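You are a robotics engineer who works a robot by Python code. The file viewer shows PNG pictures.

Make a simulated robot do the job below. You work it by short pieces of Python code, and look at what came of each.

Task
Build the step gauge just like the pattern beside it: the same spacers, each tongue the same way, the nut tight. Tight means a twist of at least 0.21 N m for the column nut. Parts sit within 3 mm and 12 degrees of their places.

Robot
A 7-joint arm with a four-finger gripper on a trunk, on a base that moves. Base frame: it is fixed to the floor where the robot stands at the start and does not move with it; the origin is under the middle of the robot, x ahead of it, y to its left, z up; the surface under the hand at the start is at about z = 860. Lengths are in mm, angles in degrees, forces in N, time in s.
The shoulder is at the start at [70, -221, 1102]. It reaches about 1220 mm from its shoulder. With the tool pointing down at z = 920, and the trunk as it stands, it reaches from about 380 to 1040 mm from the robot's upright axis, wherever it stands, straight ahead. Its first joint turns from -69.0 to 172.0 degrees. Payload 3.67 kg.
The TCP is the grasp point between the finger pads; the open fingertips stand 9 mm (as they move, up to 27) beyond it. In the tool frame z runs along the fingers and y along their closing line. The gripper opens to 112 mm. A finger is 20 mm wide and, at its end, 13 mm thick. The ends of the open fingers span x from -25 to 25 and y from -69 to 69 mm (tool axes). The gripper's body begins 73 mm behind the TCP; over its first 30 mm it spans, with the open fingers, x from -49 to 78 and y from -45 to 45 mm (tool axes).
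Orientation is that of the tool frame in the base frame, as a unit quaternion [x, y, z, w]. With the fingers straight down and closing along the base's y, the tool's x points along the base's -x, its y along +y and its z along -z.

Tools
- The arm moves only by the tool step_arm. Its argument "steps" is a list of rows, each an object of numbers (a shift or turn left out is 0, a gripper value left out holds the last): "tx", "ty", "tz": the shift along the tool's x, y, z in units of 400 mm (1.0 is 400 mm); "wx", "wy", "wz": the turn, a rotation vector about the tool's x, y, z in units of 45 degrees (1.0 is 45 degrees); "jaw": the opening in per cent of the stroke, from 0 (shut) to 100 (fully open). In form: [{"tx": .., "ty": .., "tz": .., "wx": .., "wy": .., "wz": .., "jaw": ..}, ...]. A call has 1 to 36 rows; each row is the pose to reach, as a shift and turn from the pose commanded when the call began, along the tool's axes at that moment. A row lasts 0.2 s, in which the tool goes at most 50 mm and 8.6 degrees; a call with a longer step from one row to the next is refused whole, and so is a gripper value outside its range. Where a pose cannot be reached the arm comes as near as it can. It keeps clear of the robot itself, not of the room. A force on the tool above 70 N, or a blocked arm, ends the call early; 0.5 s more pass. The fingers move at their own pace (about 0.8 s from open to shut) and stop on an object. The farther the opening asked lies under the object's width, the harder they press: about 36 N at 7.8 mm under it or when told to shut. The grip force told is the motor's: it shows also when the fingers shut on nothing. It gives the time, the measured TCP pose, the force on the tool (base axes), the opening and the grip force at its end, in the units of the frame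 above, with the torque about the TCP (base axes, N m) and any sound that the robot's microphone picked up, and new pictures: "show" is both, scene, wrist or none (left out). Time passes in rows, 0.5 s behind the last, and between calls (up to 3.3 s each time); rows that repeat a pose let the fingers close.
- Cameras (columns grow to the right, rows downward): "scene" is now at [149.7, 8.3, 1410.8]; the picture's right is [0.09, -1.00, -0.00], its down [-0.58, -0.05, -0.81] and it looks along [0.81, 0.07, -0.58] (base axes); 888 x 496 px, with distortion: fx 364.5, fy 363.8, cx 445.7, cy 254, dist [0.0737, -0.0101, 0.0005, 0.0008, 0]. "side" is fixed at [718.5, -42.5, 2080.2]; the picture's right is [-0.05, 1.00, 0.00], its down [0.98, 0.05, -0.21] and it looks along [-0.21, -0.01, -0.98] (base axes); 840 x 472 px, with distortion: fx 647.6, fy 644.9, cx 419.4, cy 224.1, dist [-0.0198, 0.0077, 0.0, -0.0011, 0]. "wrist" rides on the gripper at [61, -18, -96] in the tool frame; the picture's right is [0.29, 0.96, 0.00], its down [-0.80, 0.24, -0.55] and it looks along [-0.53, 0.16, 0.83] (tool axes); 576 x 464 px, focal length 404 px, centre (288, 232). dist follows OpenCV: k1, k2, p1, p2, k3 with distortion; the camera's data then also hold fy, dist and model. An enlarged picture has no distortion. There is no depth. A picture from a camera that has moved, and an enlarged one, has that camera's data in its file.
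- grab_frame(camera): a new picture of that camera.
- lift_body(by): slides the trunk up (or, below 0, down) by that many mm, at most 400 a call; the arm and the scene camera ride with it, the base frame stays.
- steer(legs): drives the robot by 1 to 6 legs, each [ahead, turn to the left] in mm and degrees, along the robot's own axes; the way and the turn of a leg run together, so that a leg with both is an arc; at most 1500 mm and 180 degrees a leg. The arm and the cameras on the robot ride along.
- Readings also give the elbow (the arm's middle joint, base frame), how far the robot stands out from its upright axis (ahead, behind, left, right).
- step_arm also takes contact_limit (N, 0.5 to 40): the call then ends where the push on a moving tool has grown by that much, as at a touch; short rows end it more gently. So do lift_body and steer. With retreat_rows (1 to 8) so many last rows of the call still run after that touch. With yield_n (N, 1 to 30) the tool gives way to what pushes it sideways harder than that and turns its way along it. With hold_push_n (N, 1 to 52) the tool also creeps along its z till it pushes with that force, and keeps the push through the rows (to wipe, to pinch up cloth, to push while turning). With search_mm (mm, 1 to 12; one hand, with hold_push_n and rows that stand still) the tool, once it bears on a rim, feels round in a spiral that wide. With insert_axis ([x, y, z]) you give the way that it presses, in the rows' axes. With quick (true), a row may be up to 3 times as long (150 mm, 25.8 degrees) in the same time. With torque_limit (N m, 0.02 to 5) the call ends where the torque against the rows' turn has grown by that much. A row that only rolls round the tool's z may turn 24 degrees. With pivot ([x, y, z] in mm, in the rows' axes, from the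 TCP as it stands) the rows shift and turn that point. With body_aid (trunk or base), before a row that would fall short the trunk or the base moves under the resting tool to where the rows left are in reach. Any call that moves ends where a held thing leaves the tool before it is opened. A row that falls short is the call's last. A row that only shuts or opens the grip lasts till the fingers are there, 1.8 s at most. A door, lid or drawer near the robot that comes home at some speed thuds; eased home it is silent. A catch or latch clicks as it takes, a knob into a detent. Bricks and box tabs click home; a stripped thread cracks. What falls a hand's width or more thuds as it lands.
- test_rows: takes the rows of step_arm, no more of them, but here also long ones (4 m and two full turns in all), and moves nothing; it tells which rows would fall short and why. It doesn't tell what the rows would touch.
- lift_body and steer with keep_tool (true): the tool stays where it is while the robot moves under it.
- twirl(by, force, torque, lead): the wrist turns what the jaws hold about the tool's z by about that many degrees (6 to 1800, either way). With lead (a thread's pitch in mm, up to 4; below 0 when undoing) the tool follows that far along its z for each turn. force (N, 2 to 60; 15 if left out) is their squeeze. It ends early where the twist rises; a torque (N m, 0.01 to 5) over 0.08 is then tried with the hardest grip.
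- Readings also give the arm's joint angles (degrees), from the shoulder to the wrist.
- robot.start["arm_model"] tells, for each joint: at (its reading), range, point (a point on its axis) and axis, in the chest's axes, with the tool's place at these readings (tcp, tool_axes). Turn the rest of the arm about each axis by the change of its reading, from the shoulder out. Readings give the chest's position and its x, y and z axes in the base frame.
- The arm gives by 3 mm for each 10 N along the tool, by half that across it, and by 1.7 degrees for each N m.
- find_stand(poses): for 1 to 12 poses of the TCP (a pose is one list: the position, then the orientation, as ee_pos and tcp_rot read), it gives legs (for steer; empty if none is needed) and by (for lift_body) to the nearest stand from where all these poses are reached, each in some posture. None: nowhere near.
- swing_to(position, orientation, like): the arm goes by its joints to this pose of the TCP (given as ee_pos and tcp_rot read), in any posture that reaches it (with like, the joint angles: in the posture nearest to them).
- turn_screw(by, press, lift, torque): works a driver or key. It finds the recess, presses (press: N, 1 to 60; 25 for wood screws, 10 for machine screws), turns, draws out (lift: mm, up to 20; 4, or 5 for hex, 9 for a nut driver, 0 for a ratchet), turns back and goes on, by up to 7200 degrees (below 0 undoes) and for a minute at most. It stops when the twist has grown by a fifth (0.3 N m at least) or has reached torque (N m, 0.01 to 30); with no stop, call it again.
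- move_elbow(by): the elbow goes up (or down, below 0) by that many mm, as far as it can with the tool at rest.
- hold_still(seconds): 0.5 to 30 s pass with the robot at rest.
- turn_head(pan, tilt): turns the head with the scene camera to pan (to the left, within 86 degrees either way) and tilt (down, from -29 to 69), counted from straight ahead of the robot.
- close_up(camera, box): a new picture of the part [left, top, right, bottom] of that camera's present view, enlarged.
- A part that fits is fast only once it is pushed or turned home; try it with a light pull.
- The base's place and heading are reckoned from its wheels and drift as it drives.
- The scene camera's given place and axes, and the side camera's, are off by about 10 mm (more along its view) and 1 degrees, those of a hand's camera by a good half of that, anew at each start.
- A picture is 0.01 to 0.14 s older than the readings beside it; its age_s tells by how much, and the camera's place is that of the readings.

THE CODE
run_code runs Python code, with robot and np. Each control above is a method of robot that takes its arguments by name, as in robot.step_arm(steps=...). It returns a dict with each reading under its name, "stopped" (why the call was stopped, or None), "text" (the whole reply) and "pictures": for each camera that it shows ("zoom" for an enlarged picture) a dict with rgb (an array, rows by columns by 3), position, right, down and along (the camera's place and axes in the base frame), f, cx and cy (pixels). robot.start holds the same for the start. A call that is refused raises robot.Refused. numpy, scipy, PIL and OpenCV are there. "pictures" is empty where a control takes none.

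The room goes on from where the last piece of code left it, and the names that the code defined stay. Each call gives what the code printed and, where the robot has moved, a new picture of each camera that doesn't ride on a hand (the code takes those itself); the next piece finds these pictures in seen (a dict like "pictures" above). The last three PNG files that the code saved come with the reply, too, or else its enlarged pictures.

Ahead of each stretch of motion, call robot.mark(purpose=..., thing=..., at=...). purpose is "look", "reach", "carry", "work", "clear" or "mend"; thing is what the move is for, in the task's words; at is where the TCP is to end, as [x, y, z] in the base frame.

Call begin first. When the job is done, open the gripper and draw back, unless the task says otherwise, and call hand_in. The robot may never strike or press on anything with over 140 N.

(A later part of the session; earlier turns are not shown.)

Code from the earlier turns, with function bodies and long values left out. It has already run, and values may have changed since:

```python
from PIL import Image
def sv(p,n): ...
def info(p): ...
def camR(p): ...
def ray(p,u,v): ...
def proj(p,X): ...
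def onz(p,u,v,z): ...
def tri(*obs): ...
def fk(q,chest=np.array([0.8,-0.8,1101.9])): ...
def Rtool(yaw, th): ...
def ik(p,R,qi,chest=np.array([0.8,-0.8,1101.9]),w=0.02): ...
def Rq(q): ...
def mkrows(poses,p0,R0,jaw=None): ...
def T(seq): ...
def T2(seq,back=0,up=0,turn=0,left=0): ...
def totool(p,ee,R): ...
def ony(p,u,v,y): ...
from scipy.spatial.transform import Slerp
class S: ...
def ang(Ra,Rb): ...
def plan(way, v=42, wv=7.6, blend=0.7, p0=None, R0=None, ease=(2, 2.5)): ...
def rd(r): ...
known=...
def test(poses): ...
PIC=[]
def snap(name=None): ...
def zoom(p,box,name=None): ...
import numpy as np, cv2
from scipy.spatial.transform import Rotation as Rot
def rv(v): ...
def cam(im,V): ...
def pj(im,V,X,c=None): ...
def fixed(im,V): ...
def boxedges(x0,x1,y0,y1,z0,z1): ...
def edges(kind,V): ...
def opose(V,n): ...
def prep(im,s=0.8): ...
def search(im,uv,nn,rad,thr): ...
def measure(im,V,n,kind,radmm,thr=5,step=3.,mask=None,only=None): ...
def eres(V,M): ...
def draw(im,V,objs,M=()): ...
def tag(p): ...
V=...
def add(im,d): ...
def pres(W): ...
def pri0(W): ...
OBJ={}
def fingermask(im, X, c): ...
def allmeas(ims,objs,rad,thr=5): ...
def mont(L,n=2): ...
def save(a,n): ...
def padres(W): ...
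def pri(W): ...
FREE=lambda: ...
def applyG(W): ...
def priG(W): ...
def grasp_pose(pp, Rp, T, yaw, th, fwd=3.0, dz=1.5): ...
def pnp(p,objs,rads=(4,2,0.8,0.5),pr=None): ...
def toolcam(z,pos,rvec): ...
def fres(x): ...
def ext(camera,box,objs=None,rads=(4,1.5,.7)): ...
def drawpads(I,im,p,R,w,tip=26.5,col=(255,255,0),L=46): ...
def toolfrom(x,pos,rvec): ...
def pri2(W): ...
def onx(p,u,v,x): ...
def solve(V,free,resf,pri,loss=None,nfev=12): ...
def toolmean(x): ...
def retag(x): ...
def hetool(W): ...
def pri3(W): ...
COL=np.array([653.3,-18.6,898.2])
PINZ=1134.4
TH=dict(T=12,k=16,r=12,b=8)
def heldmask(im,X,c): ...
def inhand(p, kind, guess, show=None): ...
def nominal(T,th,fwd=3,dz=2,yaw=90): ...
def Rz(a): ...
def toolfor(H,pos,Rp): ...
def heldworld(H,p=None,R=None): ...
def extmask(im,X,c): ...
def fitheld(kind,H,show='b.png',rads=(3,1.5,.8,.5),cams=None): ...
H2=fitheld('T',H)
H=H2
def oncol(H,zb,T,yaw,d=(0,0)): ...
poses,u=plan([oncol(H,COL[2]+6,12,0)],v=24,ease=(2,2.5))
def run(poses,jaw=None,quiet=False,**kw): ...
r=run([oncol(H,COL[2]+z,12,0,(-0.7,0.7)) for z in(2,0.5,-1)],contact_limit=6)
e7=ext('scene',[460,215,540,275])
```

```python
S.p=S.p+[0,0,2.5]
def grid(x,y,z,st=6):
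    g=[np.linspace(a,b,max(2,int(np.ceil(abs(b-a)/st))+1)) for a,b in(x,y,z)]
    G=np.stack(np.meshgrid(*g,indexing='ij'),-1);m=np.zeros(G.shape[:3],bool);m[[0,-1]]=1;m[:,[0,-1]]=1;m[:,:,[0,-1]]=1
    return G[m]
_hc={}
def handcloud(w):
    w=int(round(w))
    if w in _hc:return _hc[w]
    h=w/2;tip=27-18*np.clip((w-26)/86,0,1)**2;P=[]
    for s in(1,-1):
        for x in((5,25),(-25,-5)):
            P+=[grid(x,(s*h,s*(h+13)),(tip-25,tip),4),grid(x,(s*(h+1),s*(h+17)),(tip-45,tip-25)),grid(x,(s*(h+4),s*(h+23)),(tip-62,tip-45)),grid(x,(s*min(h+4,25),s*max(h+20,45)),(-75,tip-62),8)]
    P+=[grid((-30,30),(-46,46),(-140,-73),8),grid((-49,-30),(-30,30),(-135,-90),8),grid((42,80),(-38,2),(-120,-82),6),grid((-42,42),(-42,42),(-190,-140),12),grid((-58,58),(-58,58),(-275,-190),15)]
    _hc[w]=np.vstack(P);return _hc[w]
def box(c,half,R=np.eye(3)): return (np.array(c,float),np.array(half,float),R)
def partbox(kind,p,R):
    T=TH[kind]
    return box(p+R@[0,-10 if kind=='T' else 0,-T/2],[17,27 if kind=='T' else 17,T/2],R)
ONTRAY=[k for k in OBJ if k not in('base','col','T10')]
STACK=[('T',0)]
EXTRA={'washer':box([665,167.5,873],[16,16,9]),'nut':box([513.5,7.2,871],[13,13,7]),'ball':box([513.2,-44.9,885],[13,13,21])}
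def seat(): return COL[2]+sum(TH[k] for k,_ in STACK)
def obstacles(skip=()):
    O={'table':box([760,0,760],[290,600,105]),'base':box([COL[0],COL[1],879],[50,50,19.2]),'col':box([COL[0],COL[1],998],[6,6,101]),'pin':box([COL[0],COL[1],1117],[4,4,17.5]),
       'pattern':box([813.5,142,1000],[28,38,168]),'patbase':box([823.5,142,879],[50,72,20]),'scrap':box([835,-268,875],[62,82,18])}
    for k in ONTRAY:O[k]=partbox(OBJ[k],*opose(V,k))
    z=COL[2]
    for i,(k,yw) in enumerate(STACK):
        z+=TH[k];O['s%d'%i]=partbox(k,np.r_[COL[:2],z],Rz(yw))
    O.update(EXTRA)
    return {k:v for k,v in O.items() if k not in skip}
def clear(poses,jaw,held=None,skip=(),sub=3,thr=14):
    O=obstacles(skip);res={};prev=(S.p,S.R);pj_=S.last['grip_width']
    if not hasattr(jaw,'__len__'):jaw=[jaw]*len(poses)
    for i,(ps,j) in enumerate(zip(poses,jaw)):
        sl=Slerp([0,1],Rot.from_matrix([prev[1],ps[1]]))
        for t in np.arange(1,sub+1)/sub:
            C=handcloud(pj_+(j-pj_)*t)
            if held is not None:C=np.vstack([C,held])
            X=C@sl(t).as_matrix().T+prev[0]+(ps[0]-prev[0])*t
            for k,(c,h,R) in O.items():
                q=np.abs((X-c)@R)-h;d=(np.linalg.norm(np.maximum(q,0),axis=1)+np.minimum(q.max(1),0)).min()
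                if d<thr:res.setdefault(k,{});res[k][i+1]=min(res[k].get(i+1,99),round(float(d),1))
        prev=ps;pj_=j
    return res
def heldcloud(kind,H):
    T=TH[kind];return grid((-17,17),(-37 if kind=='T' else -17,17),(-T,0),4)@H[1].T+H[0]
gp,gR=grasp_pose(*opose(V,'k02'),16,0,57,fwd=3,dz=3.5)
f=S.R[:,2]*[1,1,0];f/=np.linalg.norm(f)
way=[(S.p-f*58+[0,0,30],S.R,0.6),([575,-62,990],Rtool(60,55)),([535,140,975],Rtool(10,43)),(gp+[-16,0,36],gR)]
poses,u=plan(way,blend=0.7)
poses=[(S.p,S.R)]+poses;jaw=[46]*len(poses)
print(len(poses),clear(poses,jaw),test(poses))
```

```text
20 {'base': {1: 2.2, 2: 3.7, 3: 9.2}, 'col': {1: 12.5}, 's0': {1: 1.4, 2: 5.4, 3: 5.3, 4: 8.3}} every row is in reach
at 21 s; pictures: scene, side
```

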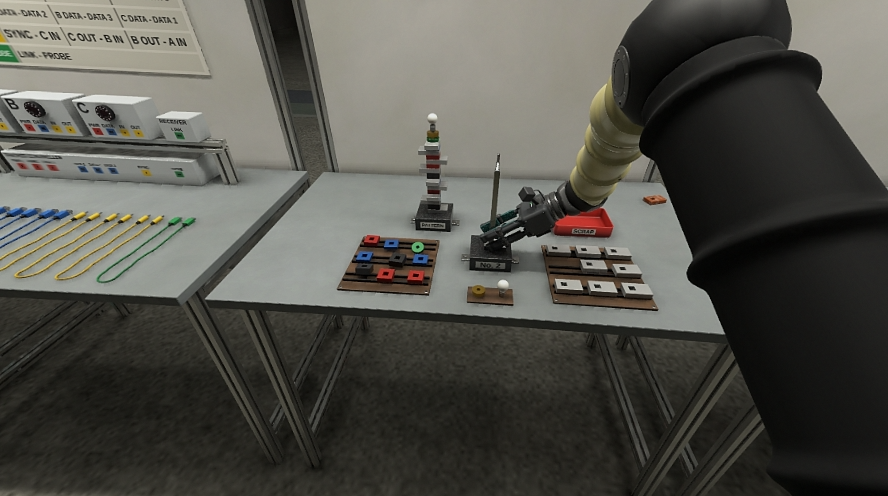

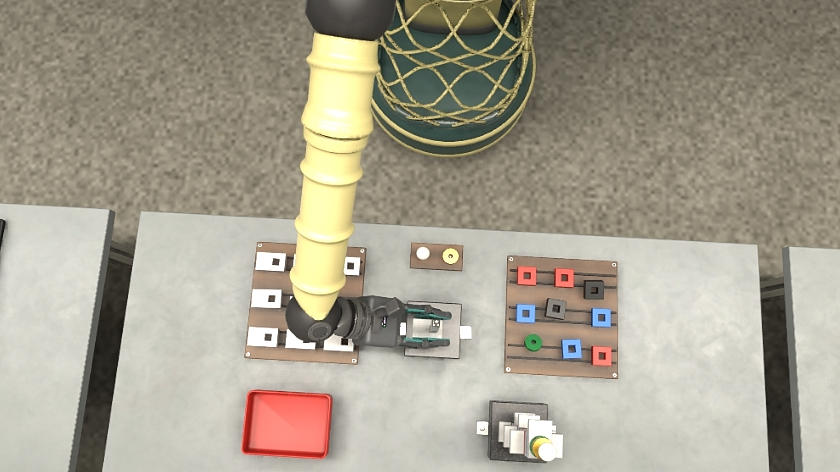

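```python
def release(thing,w=46,back=52,up=28):
    f=S.R[:,2]*[1,1,0];f/=np.linalg.norm(f);end=S.p-f*back+[0,0,up]
    robot.mark(purpose='clear',thing=thing,at=[float(x) for x in end])
    poses,u=plan([(end,S.R)],v=28,ease=(1.5,1.0))
    return run([(S.p.copy(),S.R.copy())]+poses,jaw=w)
def go(way,jaw=None,held=None,skip=(),minc=8,chk=True,**kw):
    poses,u=plan(way,**kw);w0=S.last['grip_width']
    jw=None if jaw is None else list(np.linspace(w0,jaw,len(poses)+1)[1:]) if abs(jaw-w0)>12 else [jaw]*len(poses)
    c=clear(poses,w0 if jw is None else jw,held,skip);bad={k:v for k,v in c.items() if min(v.values())<minc}
    t=test(poses) if chk else 'every row is in reach'
    if bad or not t.startswith('every'):
        print('NOT RUN',len(poses),c,t);return None
    print('rows',len(poses),{k:min(v.values()) for k,v in c.items()})
    return run(poses,jw)
release('tongue 1')
robot.mark(purpose='reach',thing='black spacer',at=[float(x) for x in gp])
r=go([([578,-70,990],Rtool(62,55)),([535,140,975],Rtool(10,43)),(gp+[-14,0,32],gR)],jaw=42,ease=(1.5,2.5))
def look(key,show='a.png',others=None):
    p=snap();retag(p);a,R=opose(V,key);u=pj(p,V,a)[0]
    zoom(p,[max(u[0]-130,0),max(u[1]-105,0),min(u[0]+130,576),min(u[1]+105,464)]);zoom(p,[0,0,576,464]);retag(p)
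    k='pic%d'%p['id'];V[k]=np.zeros(6);objs=[key]+[o for o in (ONTRAY if others is None else others) if o!=key]
    for rad in(4,2,.8,.5):
        Mp=allmeas(p['zooms'][:1],objs,rad,4)+allmeas(p['zooms'][1:],objs[1:],rad,4)
        sd=solve(V,[k],lambda W:eres(W,Mp),lambda W:W[k]/np.array([3,3,3,.15,.15,.15])*3,loss=1.0,nfev=5)
    o,Rc=cam(p,V);hp_,hR_=hetool(V);Rt=Rc.T@hR_;pt=o-Rt@hp_
    # offset of the hand as seen at the part
    loc=Rt.T@(a-pt);d=a-(S.p+S.R@loc);e=eres(V,Mp)
    print('look: true-cmd',d,'ee-cmd',p['ee']-S.p,'rot',np.degrees(Rot.from_matrix(Rt@S.R.T).as_rotvec()),'res %.2f'%np.median(np.abs(e)),[(m['n'],len(m['I'])) for m in Mp])
    if show: save(draw(p['zooms'][0],V,{o:OBJ[o] for o in objs},Mp),show)
    return d
if r: d=look('k02')
```

```text
t=22.7 ee=[651.  -78.7 964.3] F=[ 0.8  0.5 -0.3] M=[0.01 0.   0.04] w=45.8 gf=0.1 q=[126  -6 -12  78  74 -78  49] stop=None | ee-cmd [-0.61 -1.49  0.36] 0.13 deg {}
rows 16 {'k02': 13.9}
t=28.5 ee=[552.4 276.4 941.3] F=[-0.5 -0.5 -0.2] M=[0.   0.02 0.02] w=41.6 gf=0.1 q=[118  -5  59  89  79  57  97] stop=None | ee-cmd [-0.2  -0.82  0.97] 0.37 deg {}
look: true-cmd [-0.54  2.22 -0.54] ee-cmd [-0.2  -0.82  0.97] rot [ 0.11 -0.03 -0.31] res 0.55 [('k02', 62), ('b12', 21), ('b10', 28), ('b12', 54), ('b21', 48), ('k11', 20), ('r01', 5)]
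at 29 s; pictures: scene, side, a.png
```

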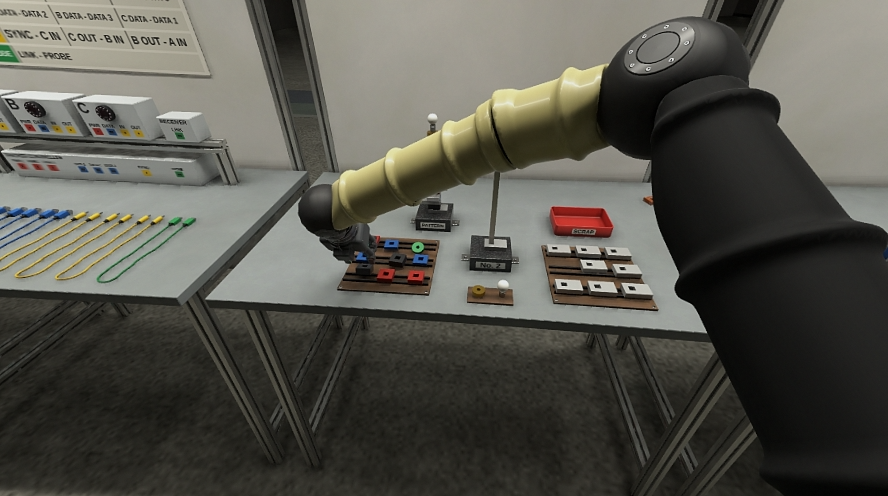

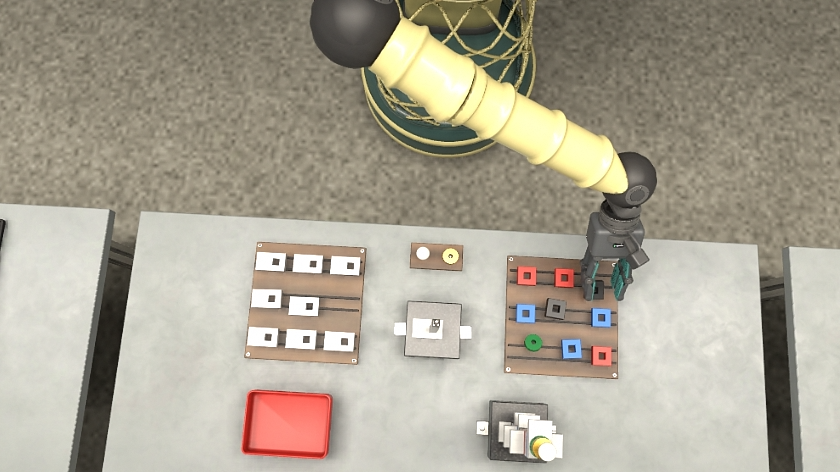

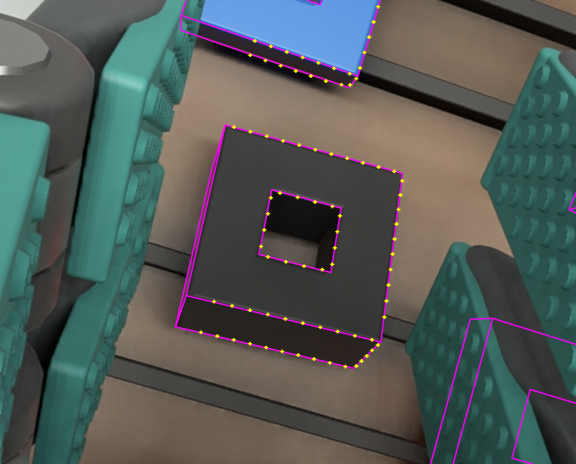

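```python
def grab(key,gp,gR,d,w,wc=24,appr=(0,0,11)):
    g=gp-d
    poses,u=plan([(g+np.array(appr,float),gR),(g,gR)],v=16,ease=(1.5,2))
    r=run(poses+[poses[-1]],jaw=[w]*len(poses)+[wc])
    if key in ONTRAY: ONTRAY.remove(key)
    return r
def hover(H,kind,yaw,gap=7): return oncol(H,PINZ+gap,TH[kind],yaw)
r=grab('k02',gp,gR,d,41,appr=(-4,0,11))
Hn=nominal(16,57,3,3.5,0)
p=snap();zoom(p,[170,150,420,380]);Hm=inhand(p,'k',Hn,'a.png')
```

```text
t=30.1 ee=[568.6 275.1 910. ] F=[-0.8  0.3  0.1] M=[-0.01 -0.03  0.01] w=33.9 gf=33.1 q=[116  -6  57  87  77  56  98] stop=None | ee-cmd [1.45 0.1  1.13] 0.30 deg {}
in hand: shift [-0.22 -0.05 -0.17] turn [-0.19 -0.95  0.41] res 0.27 n 71
at 30 s; pictures: scene, side, a.png
```

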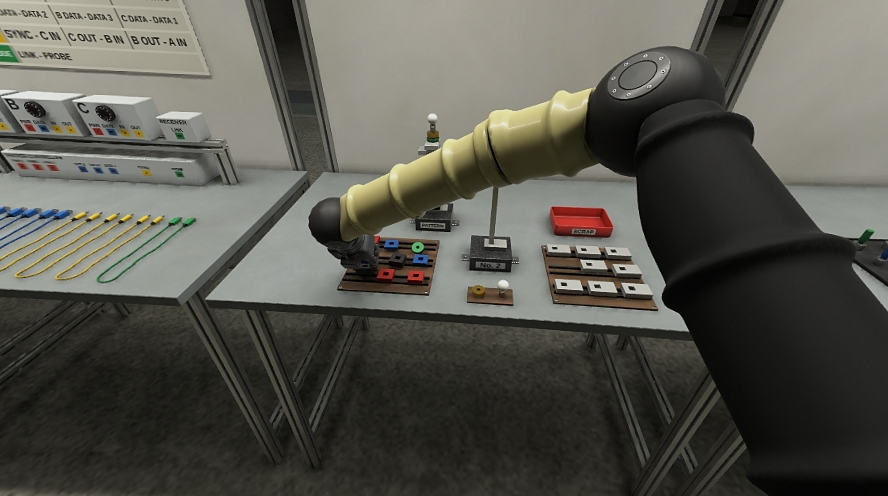

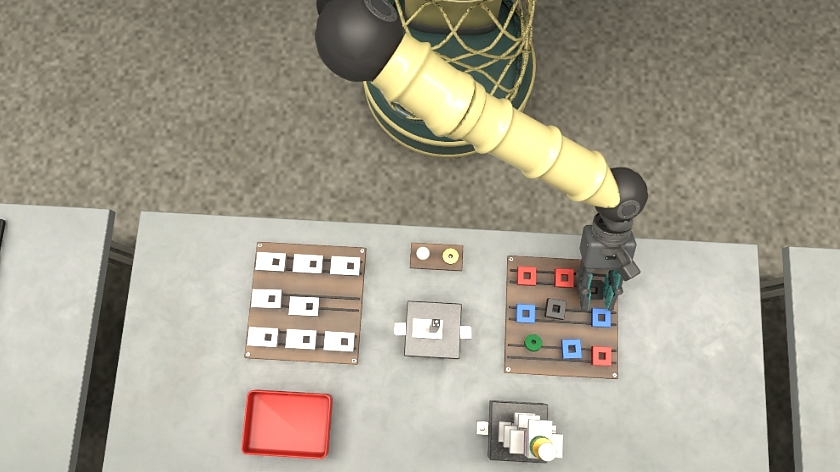

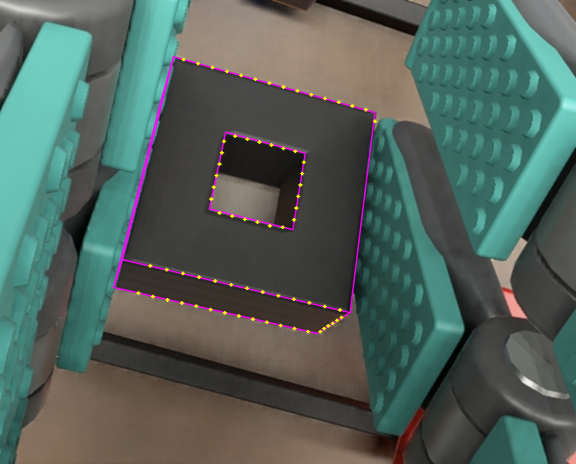

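```python
def carry(H,kind,yaw,thing,mid=None,lift=45,**kw):
    hp,hR=hover(H,kind,yaw)
    robot.mark(purpose='carry',thing=thing,at=[float(x) for x in oncol(H,seat(),TH[kind],yaw)[0]])
    v=(S.p if mid is None else np.array(mid[-1][0],float))-hp;v[2]=0;v/=np.linalg.norm(v)
    fr=0.75
    Rm=Slerp([0,1],Rot.from_matrix([S.R if mid is None else mid[-1][1],hR]))(0.85).as_matrix()
    way=[(S.p+[0,0,lift],S.R,0.8)]+(mid or [])+[(hp+v*80+[0,0,14],Rm),(hp+v*12+[0,0,14],hR,0.75),(hp,hR,0.35)]
    poses,u=plan(way,blend=0.6)
    c=clear(poses,S.last['grip_width'],heldcloud(kind,H));n=len(poses)
    bad={k:{i:x for i,x in v.items() if x<9 and 2<i<n-1} for k,v in c.items()};bad={k:v for k,v in bad.items() if v}
    down=[oncol(H,z,TH[kind],yaw) for z in np.linspace(PINZ,seat(),5)]
    t=test(poses+down)
    if bad or not t.startswith('every'): print('NOT RUN',n,c,t);return None
    print('rows',n,{k:min(v.values()) for k,v in c.items()})
    return run(poses)
H=(Hm[0],Hn[1])
r=carry(H,'k',0,'black spacer')
if r:
    H2=fitheld('k',H)
    p=snap();zoom(p,[170,150,420,380]);Hm=inhand(p,'k',Hn)
```

```text
rows 15 {'table': 2.9, 'r01': 6.1, 'pin': 6.9}
t=33.7 ee=[ 648.1  -18.8 1179.8] F=[-0.4  0.1  0.6] M=[ 0.01 -0.04  0.  ] w=33.9 gf=33.0 q=[135  22  54 100  67  53  89] stop=None | ee-cmd [ 0.14 -0.15 -0.59] 0.48 deg {}
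held: off column [-0.9   0.04] z 1156.7 vs guess [-0.9   0.04 -0.69] turn [-0.3  -0.22 -0.8 ] res 0.17 [35, 19] sd [0.04 0.06 0.26 0.28 1.3  0.23]
in hand: shift [-0.19 -0.11 -0.09] turn [-1.07 -1.33 -0.24] res 0.27 n 71
at 34 s; pictures: scene, side, b.png
```

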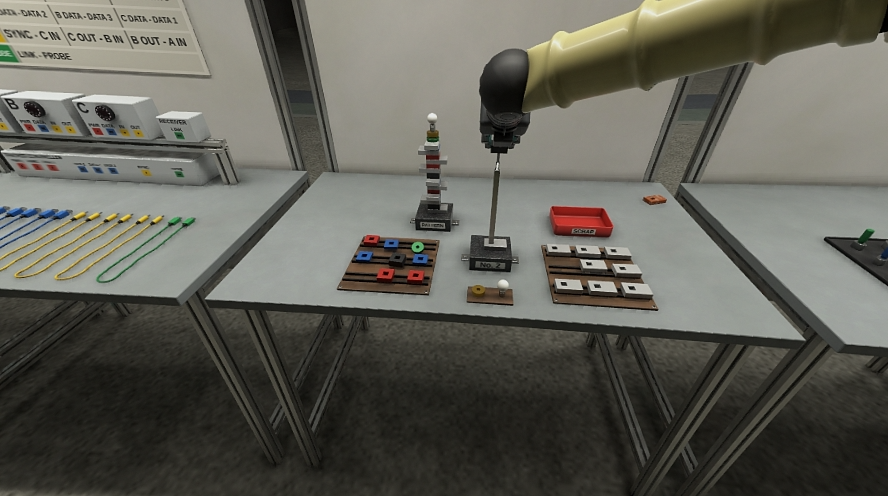

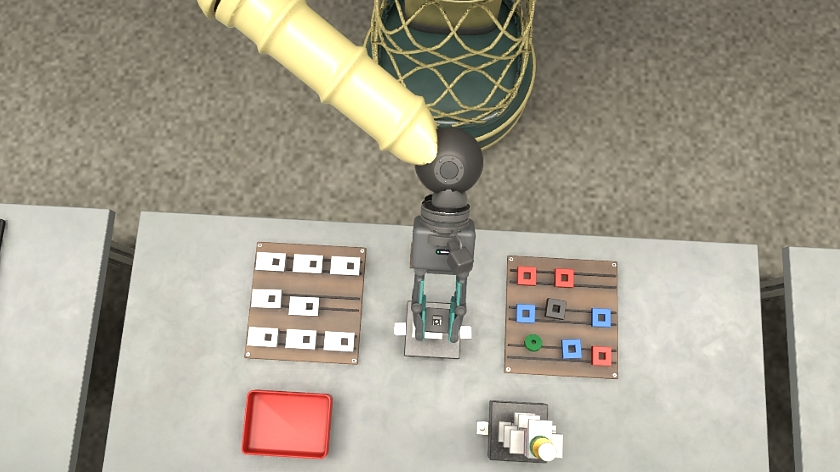

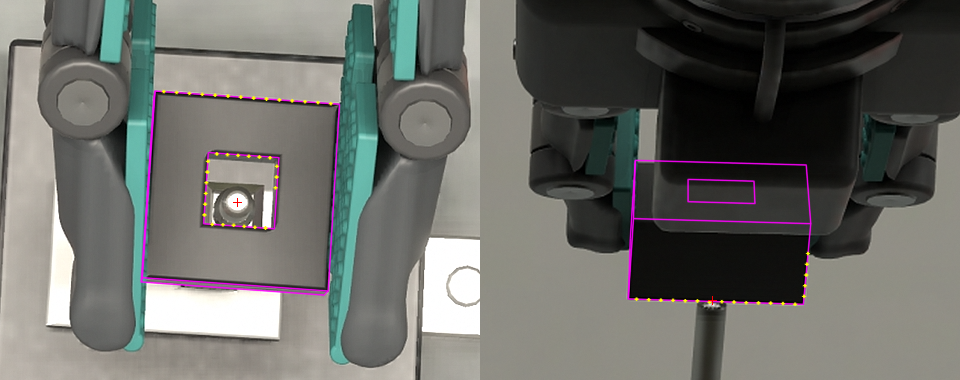

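```python
DB={0:np.zeros(2),90:np.array([-0.4,0.9]),-90:np.zeros(2)}
def thread(H,kind,yaw,head,sink=0.5):
    T=TH[kind];z0=seat();zt=max(1086,z0+3)
    zs=[z for z in(1137,1126,1113,1100) if z>zt+4]+[zt]
    r=run([oncol(H,z,T,yaw) for z in zs],contact_limit=9)
    if r['stopped']: return None
    d=DB[head]*(1086-z0)/190
    poses,u=plan([oncol(H,z0-sink,T,yaw,d)],v=24,ease=(1.5,3.5) if zt-z0>40 else (1,2.5))
    r=run(poses)
    if r['stopped']: return None
    return r
def seatcheck(kind,yaw,name='b.png'):
    T=TH[kind];V['held']=np.r_[COL[:2],seat()+T,0,0,yaw]
    p=snap();retag(p);z=zoom(p,[150,130,450,400]);retag(p)
    f=dict(seen['scene']);f['corr']=['scene2'];u=proj(fixed(f,V),V['held'][:3])[0];e=ext('scene',[u[0]-40,u[1]-30,u[0]+40,u[1]+30])
    save(mont([z['rgb'],draw(e,V,{'held':kind})[17:481,150:740]]),name)
H=H2
r=thread(H,'k',0,0)
seatcheck('k',0)
```

```text
t=36.5 ee=[ 649.3  -20.2 1126.2] F=[-1.2 -0.2 -1. ] M=[-0.02  0.04 -0.06] w=33.9 gf=32.6 q=[132  22  52 102  61  52  94] stop=None | ee-cmd [ 0.35 -1.32  0.5 ] 0.29 deg {}
t=39.0 ee=[649.3 -18.7 951.9] F=[-3.6  0.4  0.8] M=[ 0.05  0.06 -0.03] w=33.9 gf=33.0 q=[119  22  49 105  42  54 109] stop=None | ee-cmd [0.35 0.18 2.5 ] 0.13 deg {}
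at 39 s; pictures: scene, side, b.png
```

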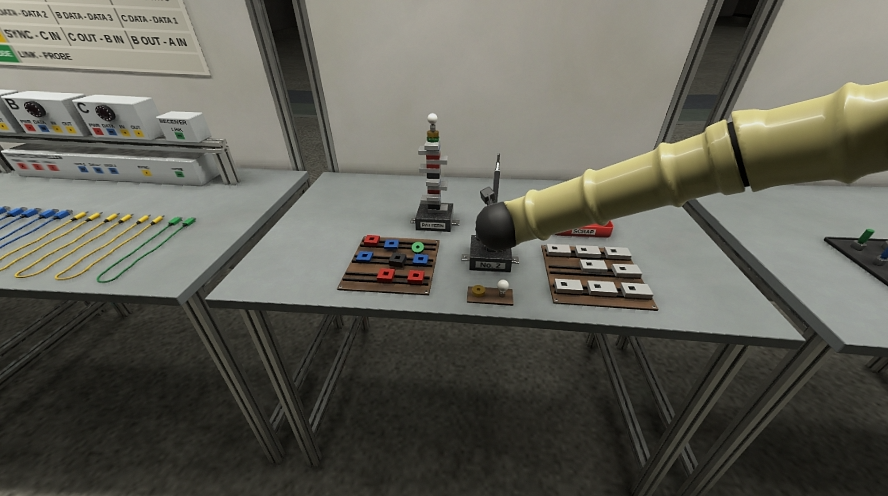

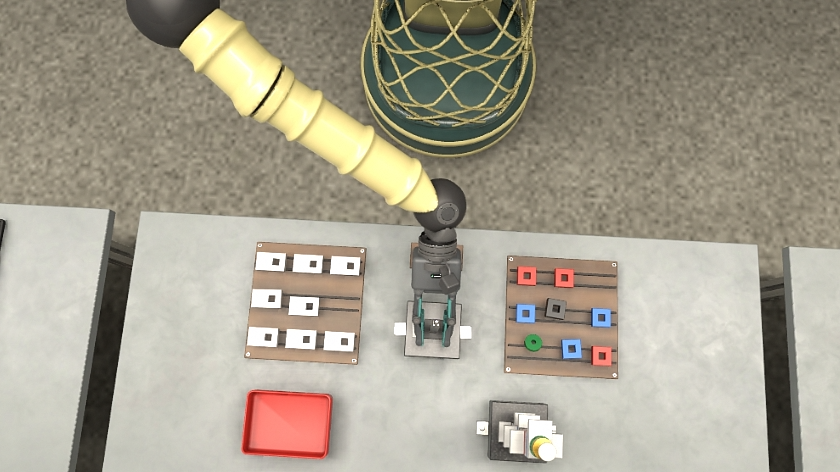

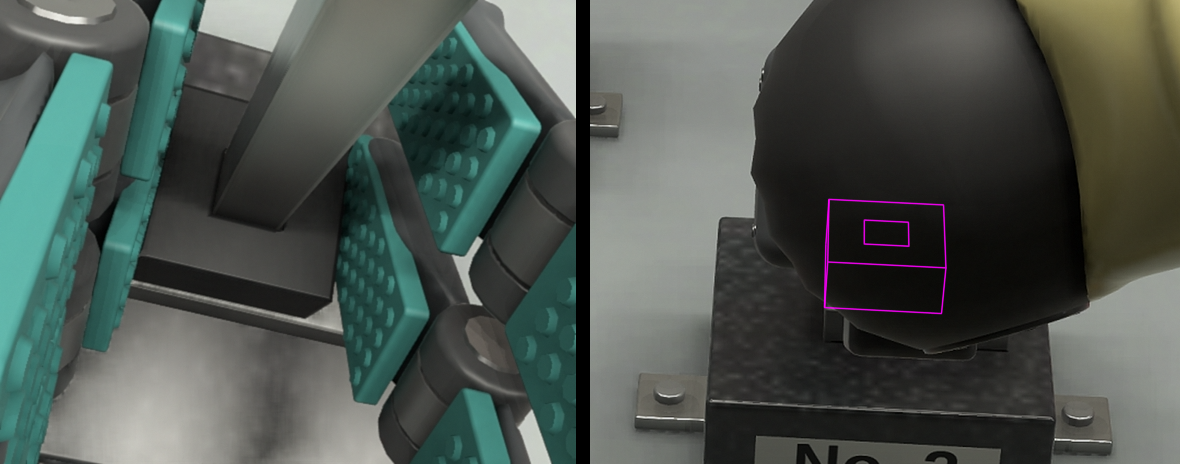

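```python
p=PIC[-1];zoom(p,[0,0,576,464]);retag(p)
def truez(p,Hh,kind,objs):
    k='pic%d'%p['id'];V[k]=np.zeros(6)
    for rad in(3,1.5,.7):
        Mp=[m for m in[measure(z,V,n,kd,rad,4,mask=fingermask,only=on) for z in p['zooms'] for n,kd,on in objs] if m]
        sd=solve(V,[k],lambda W:eres(W,Mp),lambda W:W[k]/np.array([3,3,3,.1,.1,.1])*3,loss=1.0,nfev=5)
    o,Rc=cam(p,V);hp_,hR_=hetool(V);Rt=Rc.T@hR_;pt=o-Rt@hp_
    print('true-cmd',pt-S.p,'part',pt+Rt@Hh[0],'seat top',seat()+TH[kind],sd[k]);return Mp
V['s0']=np.r_[COL[:2],COL[2]+12,0,0,0]
Mp=truez(p,Hm,'k',[('base','base',None),('col','col',[0,1,2,3])])
save(draw(p['zooms'][1],V,{'base':'base','col':'col','s0':'T'},Mp),'a.png')
```

```text
true-cmd [0.09 0.07 1.13] part [654.38 -18.51 927.5 ] seat top 926.2 [0.96 0.29 0.33 0.03 0.03 0.03]
at 39 s; pictures: a.png
```

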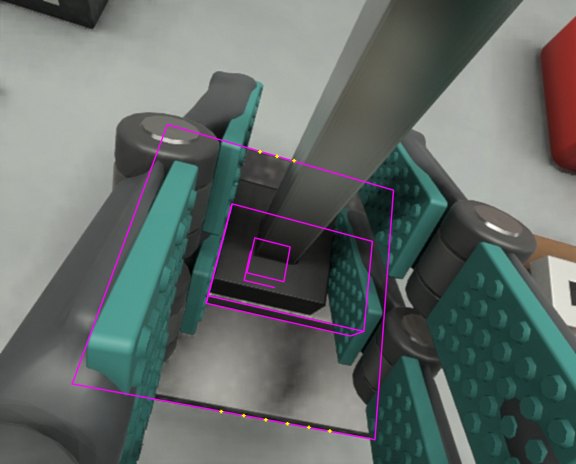

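```python
DB[0]=np.array([-0.7,0]);STACK.append(('k',0))
release('black spacer')
def reach_tongue(key,thing,via):
    global gp,gR,d
    gp,gR=grasp_pose(*opose(V,key),12,90,57,fwd=3,dz=2)
    robot.mark(purpose='reach',thing=thing,at=[float(x) for x in gp])
    r=go(via+[(gp+[0,-12,30],gR)],jaw=46,ease=(1.5,2.5))
    if r: d=look(key)
    return r
r=reach_tongue('T00','tongue 2',[([565,-110,985],Rtool(45,57))])
```

```text
t=40.6 ee=[596.6 -19.1 978.1] F=[0.2 0.2 0.2] M=[-0.01  0.    0.02] w=45.9 gf=0.2 q=[123  23  50 112  44  58 111] stop=None | ee-cmd [-0.36  0.68  0.7 ] 0.23 deg {}
rows 14 {}
t=44.4 ee=[ 544.  -197.5  939. ] F=[-1.2 -0.1  0.7] M=[-0.01 -0.02  0.01] w=45.9 gf=0.0 q=[127  40  27  94  14 -50  70] stop=None | ee-cmd [ 0.62 -0.69  0.48] 0.38 deg {}
look: true-cmd [ 0.44  0.42 -0.11] ee-cmd [ 0.62 -0.69  0.48] rot [-0.04 -0.1  -0.13] res 0.42 [('T00', 57), ('T01', 27)]
at 44 s; pictures: scene, side, a.png
```

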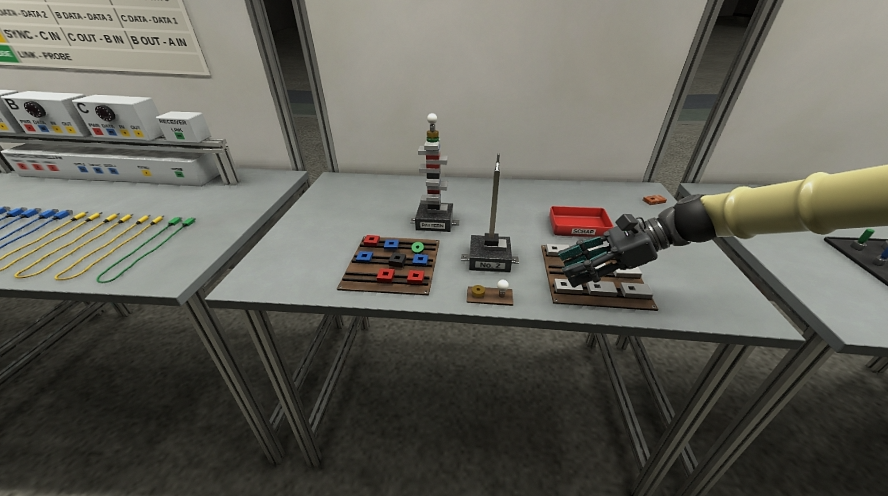

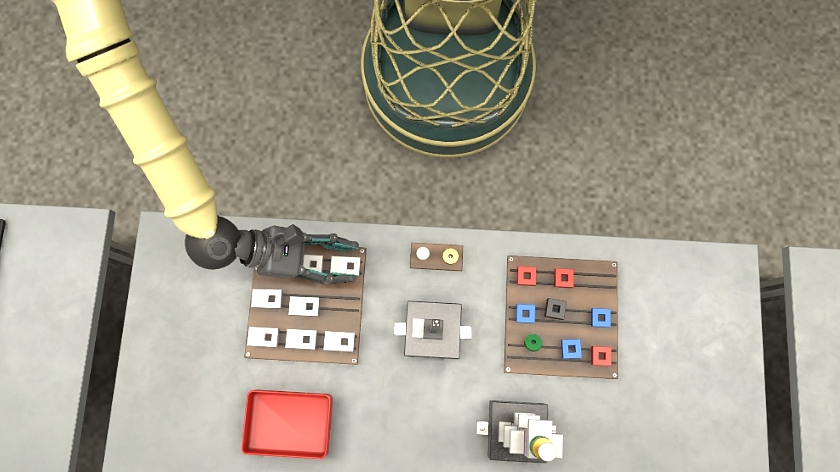

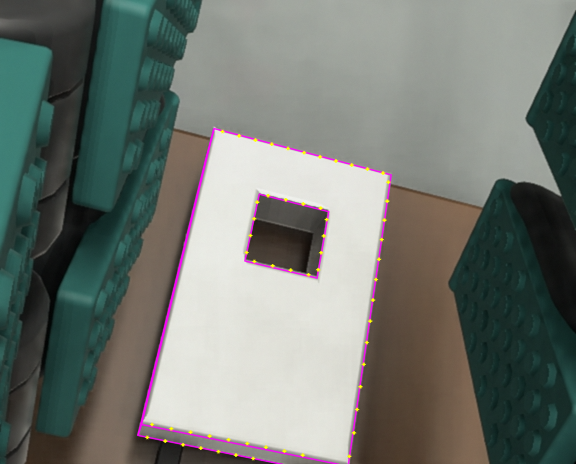

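```python
def mkrows(poses,p0,R0,jaw=None):
    rows=[];prev=np.zeros(3)
    for i,(p,R) in enumerate(poses):
        t=R0.T@(np.array(p,float)-p0)/400;w=np.degrees(Rot.from_matrix(R0.T@R).as_rotvec());n=np.linalg.norm(w)
        if n>90:
            w2=w*(n-360)/n
            if np.linalg.norm(w2-prev)<np.linalg.norm(w-prev):w=w2
        prev=w;w=w/45
        d=dict(tx=float(t[0]),ty=float(t[1]),tz=float(t[2]),wx=float(w[0]),wy=float(w[1]),wz=float(w[2]))
        if jaw is not None and jaw[i] is not None: d['jaw']=float(jaw[i])
        rows.append(d)
    return rows
r=grab('T00',gp,gR,d,46,appr=(0,-3,11))
Hn=nominal(12,57,3,2,90)
p=snap();zoom(p,[170,160,420,390]);Hm=inhand(p,'T',Hn)
H=(Hm[0],Hn[1])
r=carry(H,'T',180,'tongue 2',mid=[([585,-130,1080],Rtool(40,57)),([600,-70,1175],Rtool(-20,57))])
if r: H2=fitheld('T',H)
```

```text
t=46.0 ee=[ 542.1 -184.8  909.2] F=[0.5 0.2 0.6] M=[0.02 0.05 0.01] w=34.1 gf=34.8 q=[124  40  28  94  15 -48  68] stop=None | ee-cmd [-0.84  0.44  0.57] 0.42 deg {}
in hand: shift [0.22 0.06 0.32] turn [ 0.27 -2.15 -0.56] res 0.19 n 77
rows 30 {'table': 9.7, 'pin': 6.9}
t=52.8 ee=[ 654.2  -12.  1179. ] F=[ 0.   0.3 -1.7] M=[-0.01  0.02 -0.02] w=34.1 gf=35.0 q=[128 -18  22  50 124 105 118] stop=None | ee-cmd [0.84 0.6  0.21] 0.20 deg {}
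held: off column [-0.94  1.78] z 1153.9 vs guess [-0.94  1.78  0.47] turn [-0.56 -0.71  0.13] res 0.36 [36, 31] sd [0.05 0.04 0.25 1.7  0.38 0.17]
at 53 s; pictures: scene, side, b.png
```

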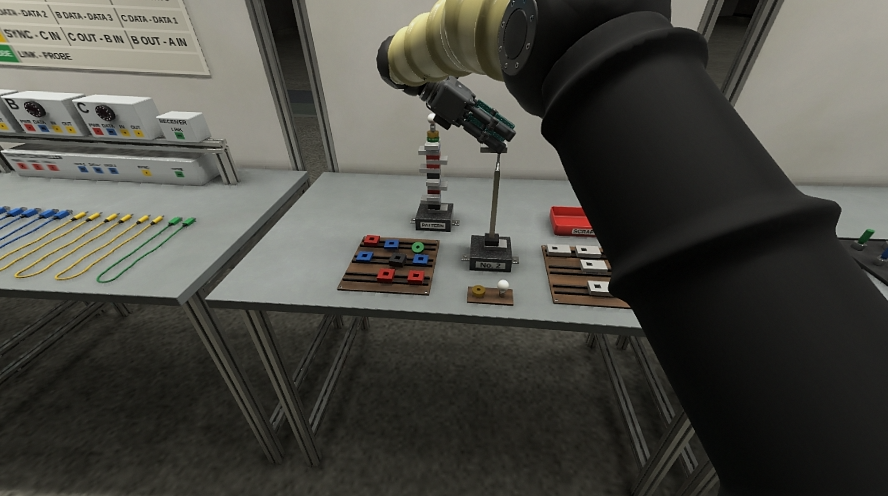

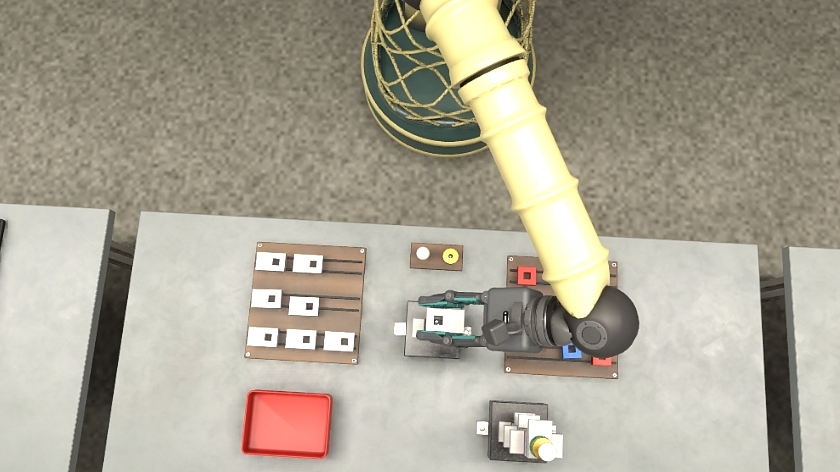

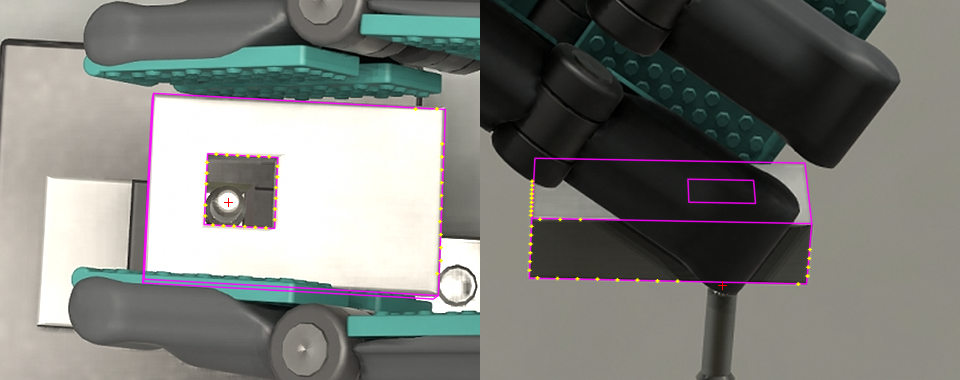

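```python
H=H2
r=thread(H,'T',180,-90,sink=1.0)
seatcheck('T',180)
```

```text
t=55.5 ee=[ 655.1  -13.8 1124.6] F=[-3.8  2.   0.3] M=[ 0.    0.15 -0.06] w=34.1 gf=35.3 q=[126 -18  22  52 124 103 121] stop=None | ee-cmd [0.48 0.83 1.65] 0.26 deg {}
t=57.5 ee=[654.9 -15.  964.2] F=[0.1 1.3 1.3] M=[-0.03 -0.05 -0.03] w=34.1 gf=34.9 q=[116 -17  23  56 120  97 132] stop=None | ee-cmd [ 0.28 -0.37  2.05] 0.28 deg {}
at 57 s; pictures: scene, side, b.png
```

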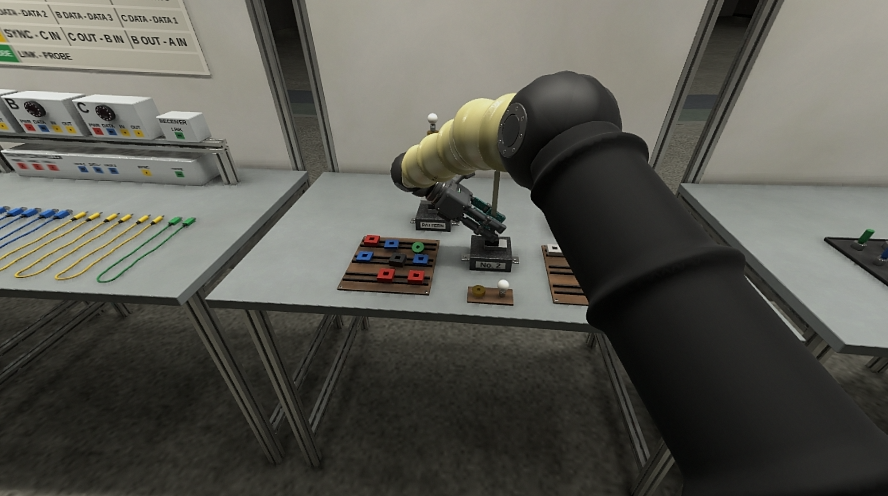

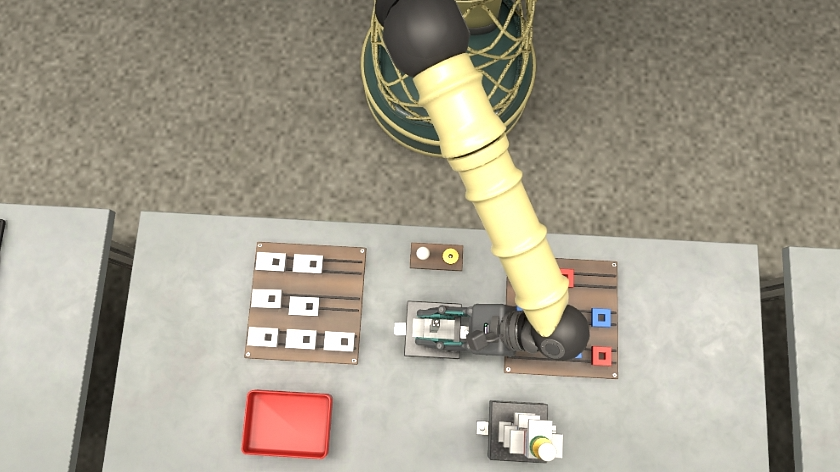

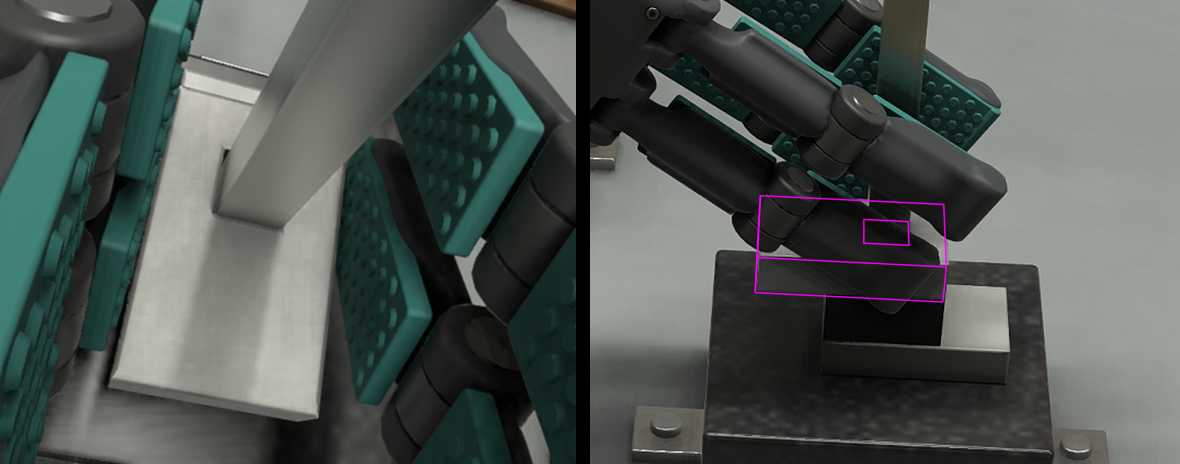

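```python
STACK.append(('T',180))
release('tongue 2')
DZ=dict(b=0.8,r=2.0,k=3.5,T=2.0)
def reach_spacer(key,thing,via,w=44):
    global gp,gR,d
    k=OBJ[key];gp,gR=grasp_pose(*opose(V,key),TH[k],0,57,fwd=3,dz=DZ[k])
    robot.mark(purpose='reach',thing=thing,at=[float(x) for x in gp])
    r=go(via+[(gp+[-12,0,30],gR)],jaw=w,ease=(1.5,2.5))
    if r: d=look(key)
    return r
r=reach_spacer('b10','blue spacer',[([622,105,985],Rtool(-45,57))],46)
```

```text
t=59.2 ee=[655.7  37.1 990.6] F=[ 0.5 -0.6 -0.3] M=[0.01 0.01 0.02] w=45.5 gf=0.1 q=[115 -21  24  48 121 102 129] stop=None | ee-cmd [ 0.54 -0.27  0.45] 0.26 deg {}
rows 14 {}
t=62.4 ee=[596.2 152.  938.7] F=[-0.4  0.4 -0.1] M=[-0.02  0.   -0.01] w=45.5 gf=0.1 q=[127  -5  41 101  54  52 127] stop=None | ee-cmd [0.54 0.31 1.39] 0.29 deg {}
look: true-cmd [ 0.01  1.26 -0.44] ee-cmd [0.54 0.31 1.39] rot [-0.01 -0.11 -0.08] res 0.68 [('b10', 62), ('b21', 41), ('r00', 29), ('r22', 15)]
at 62 s; pictures: scene, side, a.png
```

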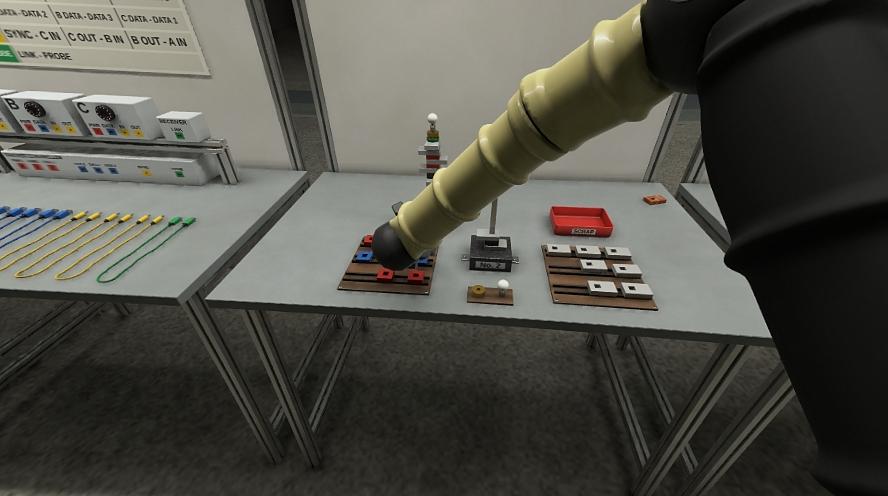

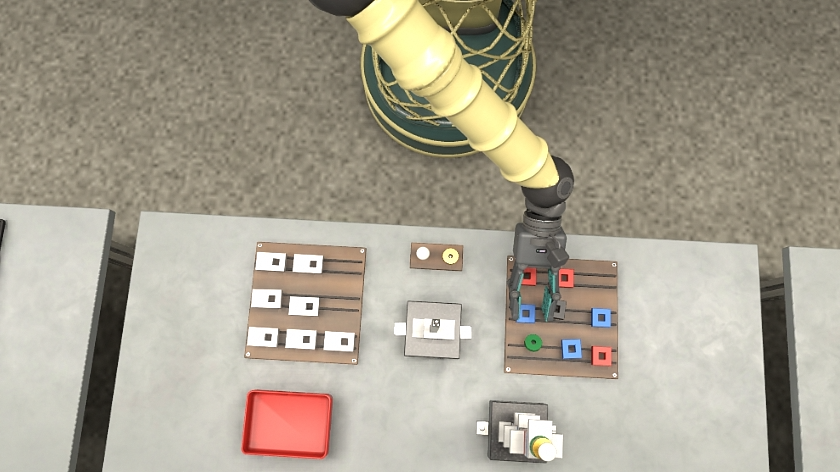

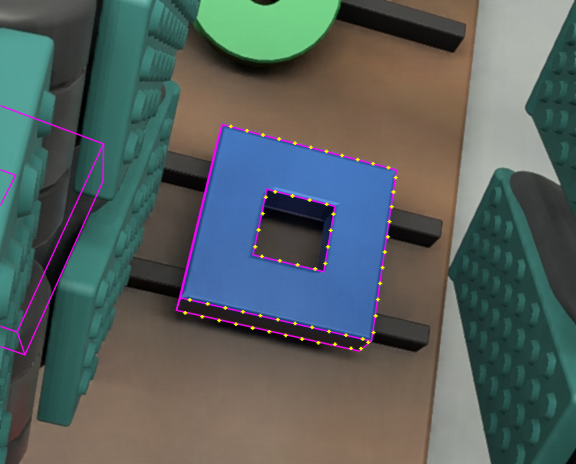

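```python
def grab(key,gp,gR,d,w,wc=24,appr=(0,0,11),force=False):
    g=gp-d
    poses,u=plan([(g+np.array(appr,float),gR),(g,gR)],v=16,ease=(1.5,2))
    p0=S.p.copy();S.p=p0+d;c=clear([(a+d,b) for a,b in poses],w,skip=(key,'table'),thr=6);S.p=p0
    print('near:',{k:min(v.values()) for k,v in c.items()})
    if any(min(v.values())<1.2 for v in c.values()) and not force: print('NOT RUN');return None
    r=run(poses+[poses[-1]],jaw=[w]*len(poses)+[wc])
    if key in ONTRAY: ONTRAY.remove(key)
    return r
r=grab('b10',gp+[0,-1,0],gR,d,39.5,appr=(-3,0,11))
if r:
    Hn=nominal(8,57,3,DZ['b'],0)
    p=snap();zoom(p,[170,160,420,390]);Hm=inhand(p,'b',Hn,'a.png')
```

```text
near: {'k11': 2.1}
t=64.0 ee=[609.1 148.2 906.8] F=[ 0.   0.1 -0.3] M=[-0.02 -0.03 -0.01] w=34.2 gf=32.9 q=[124  -5  40  99  52  52 128] stop=None | ee-cmd [ 1.45 -1.24 -0.95] 0.29 deg {}
in hand: shift [ 0.75 -0.03 -0.5 ] turn [-0.43 -1.81  0.53] res 0.52 n 72
at 64 s; pictures: scene, side, a.png
```

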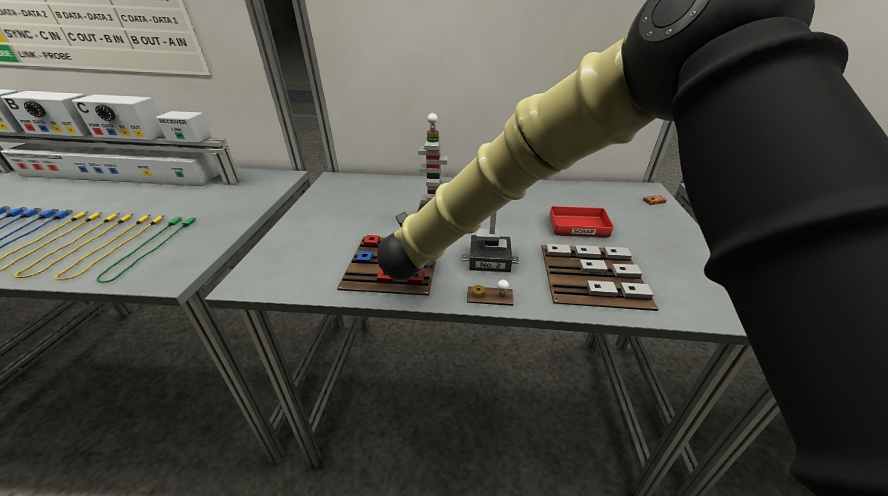

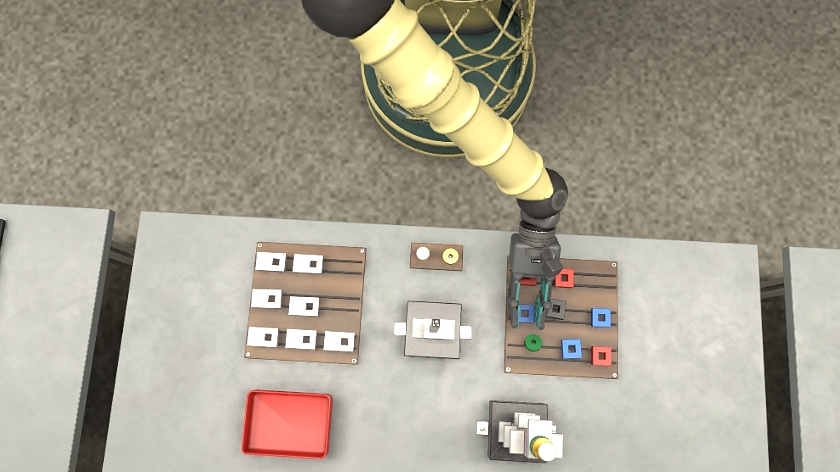

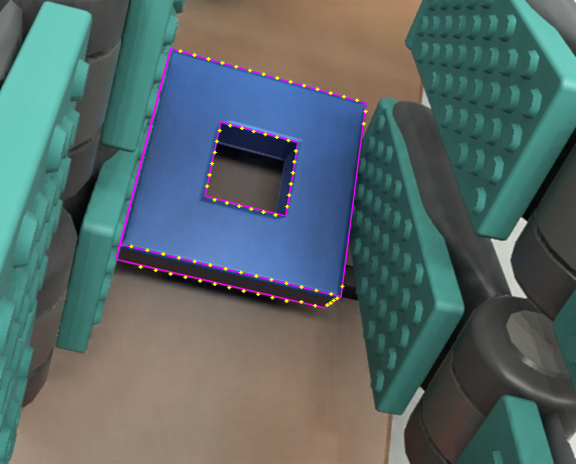

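```python
def place(kind,yaw,head,thing,mid=None,sink=1.0,**kw):
    global H,H2
    H=(Hm[0],Hn[1])
    r=carry(H,kind,yaw,thing,mid=mid,**kw)
    if not r or r['stopped']: return None
    H2=fitheld(kind,H,show='a.png')
    dv=S.R@(H2[0]-H[0])
    if np.linalg.norm(dv)>3.2 or ang(H[1],H2[1])>2.6 or r['grip_width']<32: print('CHECK',dv,ang(H[1],H2[1]));return None
    H=H2
    r=thread(H,kind,yaw,head,sink=sink)
    seatcheck(kind,yaw)
    save(mont([np.array(Image.open('a.png'))[:,:480],np.array(Image.open('b.png'))[40:420,60:540]]),'c.png')
    import os;os.remove('a.png');os.remove('b.png')
    return r
r=place('b',0,0,'blue spacer',sink=0.3)
```

```text
rows 13 {'table': 10.8, 'k11': 6.7, 'pin': 6.9}
t=66.9 ee=[ 649.7  -19.8 1177.3] F=[ 0.4 -0.1 -0.7] M=[-0.01  0.02 -0.04] w=34.2 gf=32.8 q=[144  14  39 101  72  41  96] stop=None | ee-cmd [ 2.   -1.17  0.6 ] 0.26 deg {}
held: off column [-0.1   0.18] z 1149.7 vs guess [-0.1   0.18  0.34] turn [ 0.1  -0.09 -0.71] res 0.19 [36, 17] sd [0.04 0.06 0.33 0.29 1.32 0.23]
t=69.5 ee=[ 648.8  -19.2 1123.2] F=[-0.5 -0.3  0.3] M=[-0.01  0.   -0.03] w=34.2 gf=32.9 q=[141  14  38 103  64  41 103] stop=None | ee-cmd [ 0.95 -0.36  2.23] 0.40 deg {}
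t=71.5 ee=[648.1 -20.4 975.2] F=[ 3.8 -0.3  6.1] M=[ 0.06 -0.18  0.01] w=34.2 gf=33.5 q=[129  13  38 105  45  46 119] stop=None | ee-cmd [ 0.8  -1.56  2.33] 0.61 deg {}
at 72 s; pictures: scene, side, c.png
```

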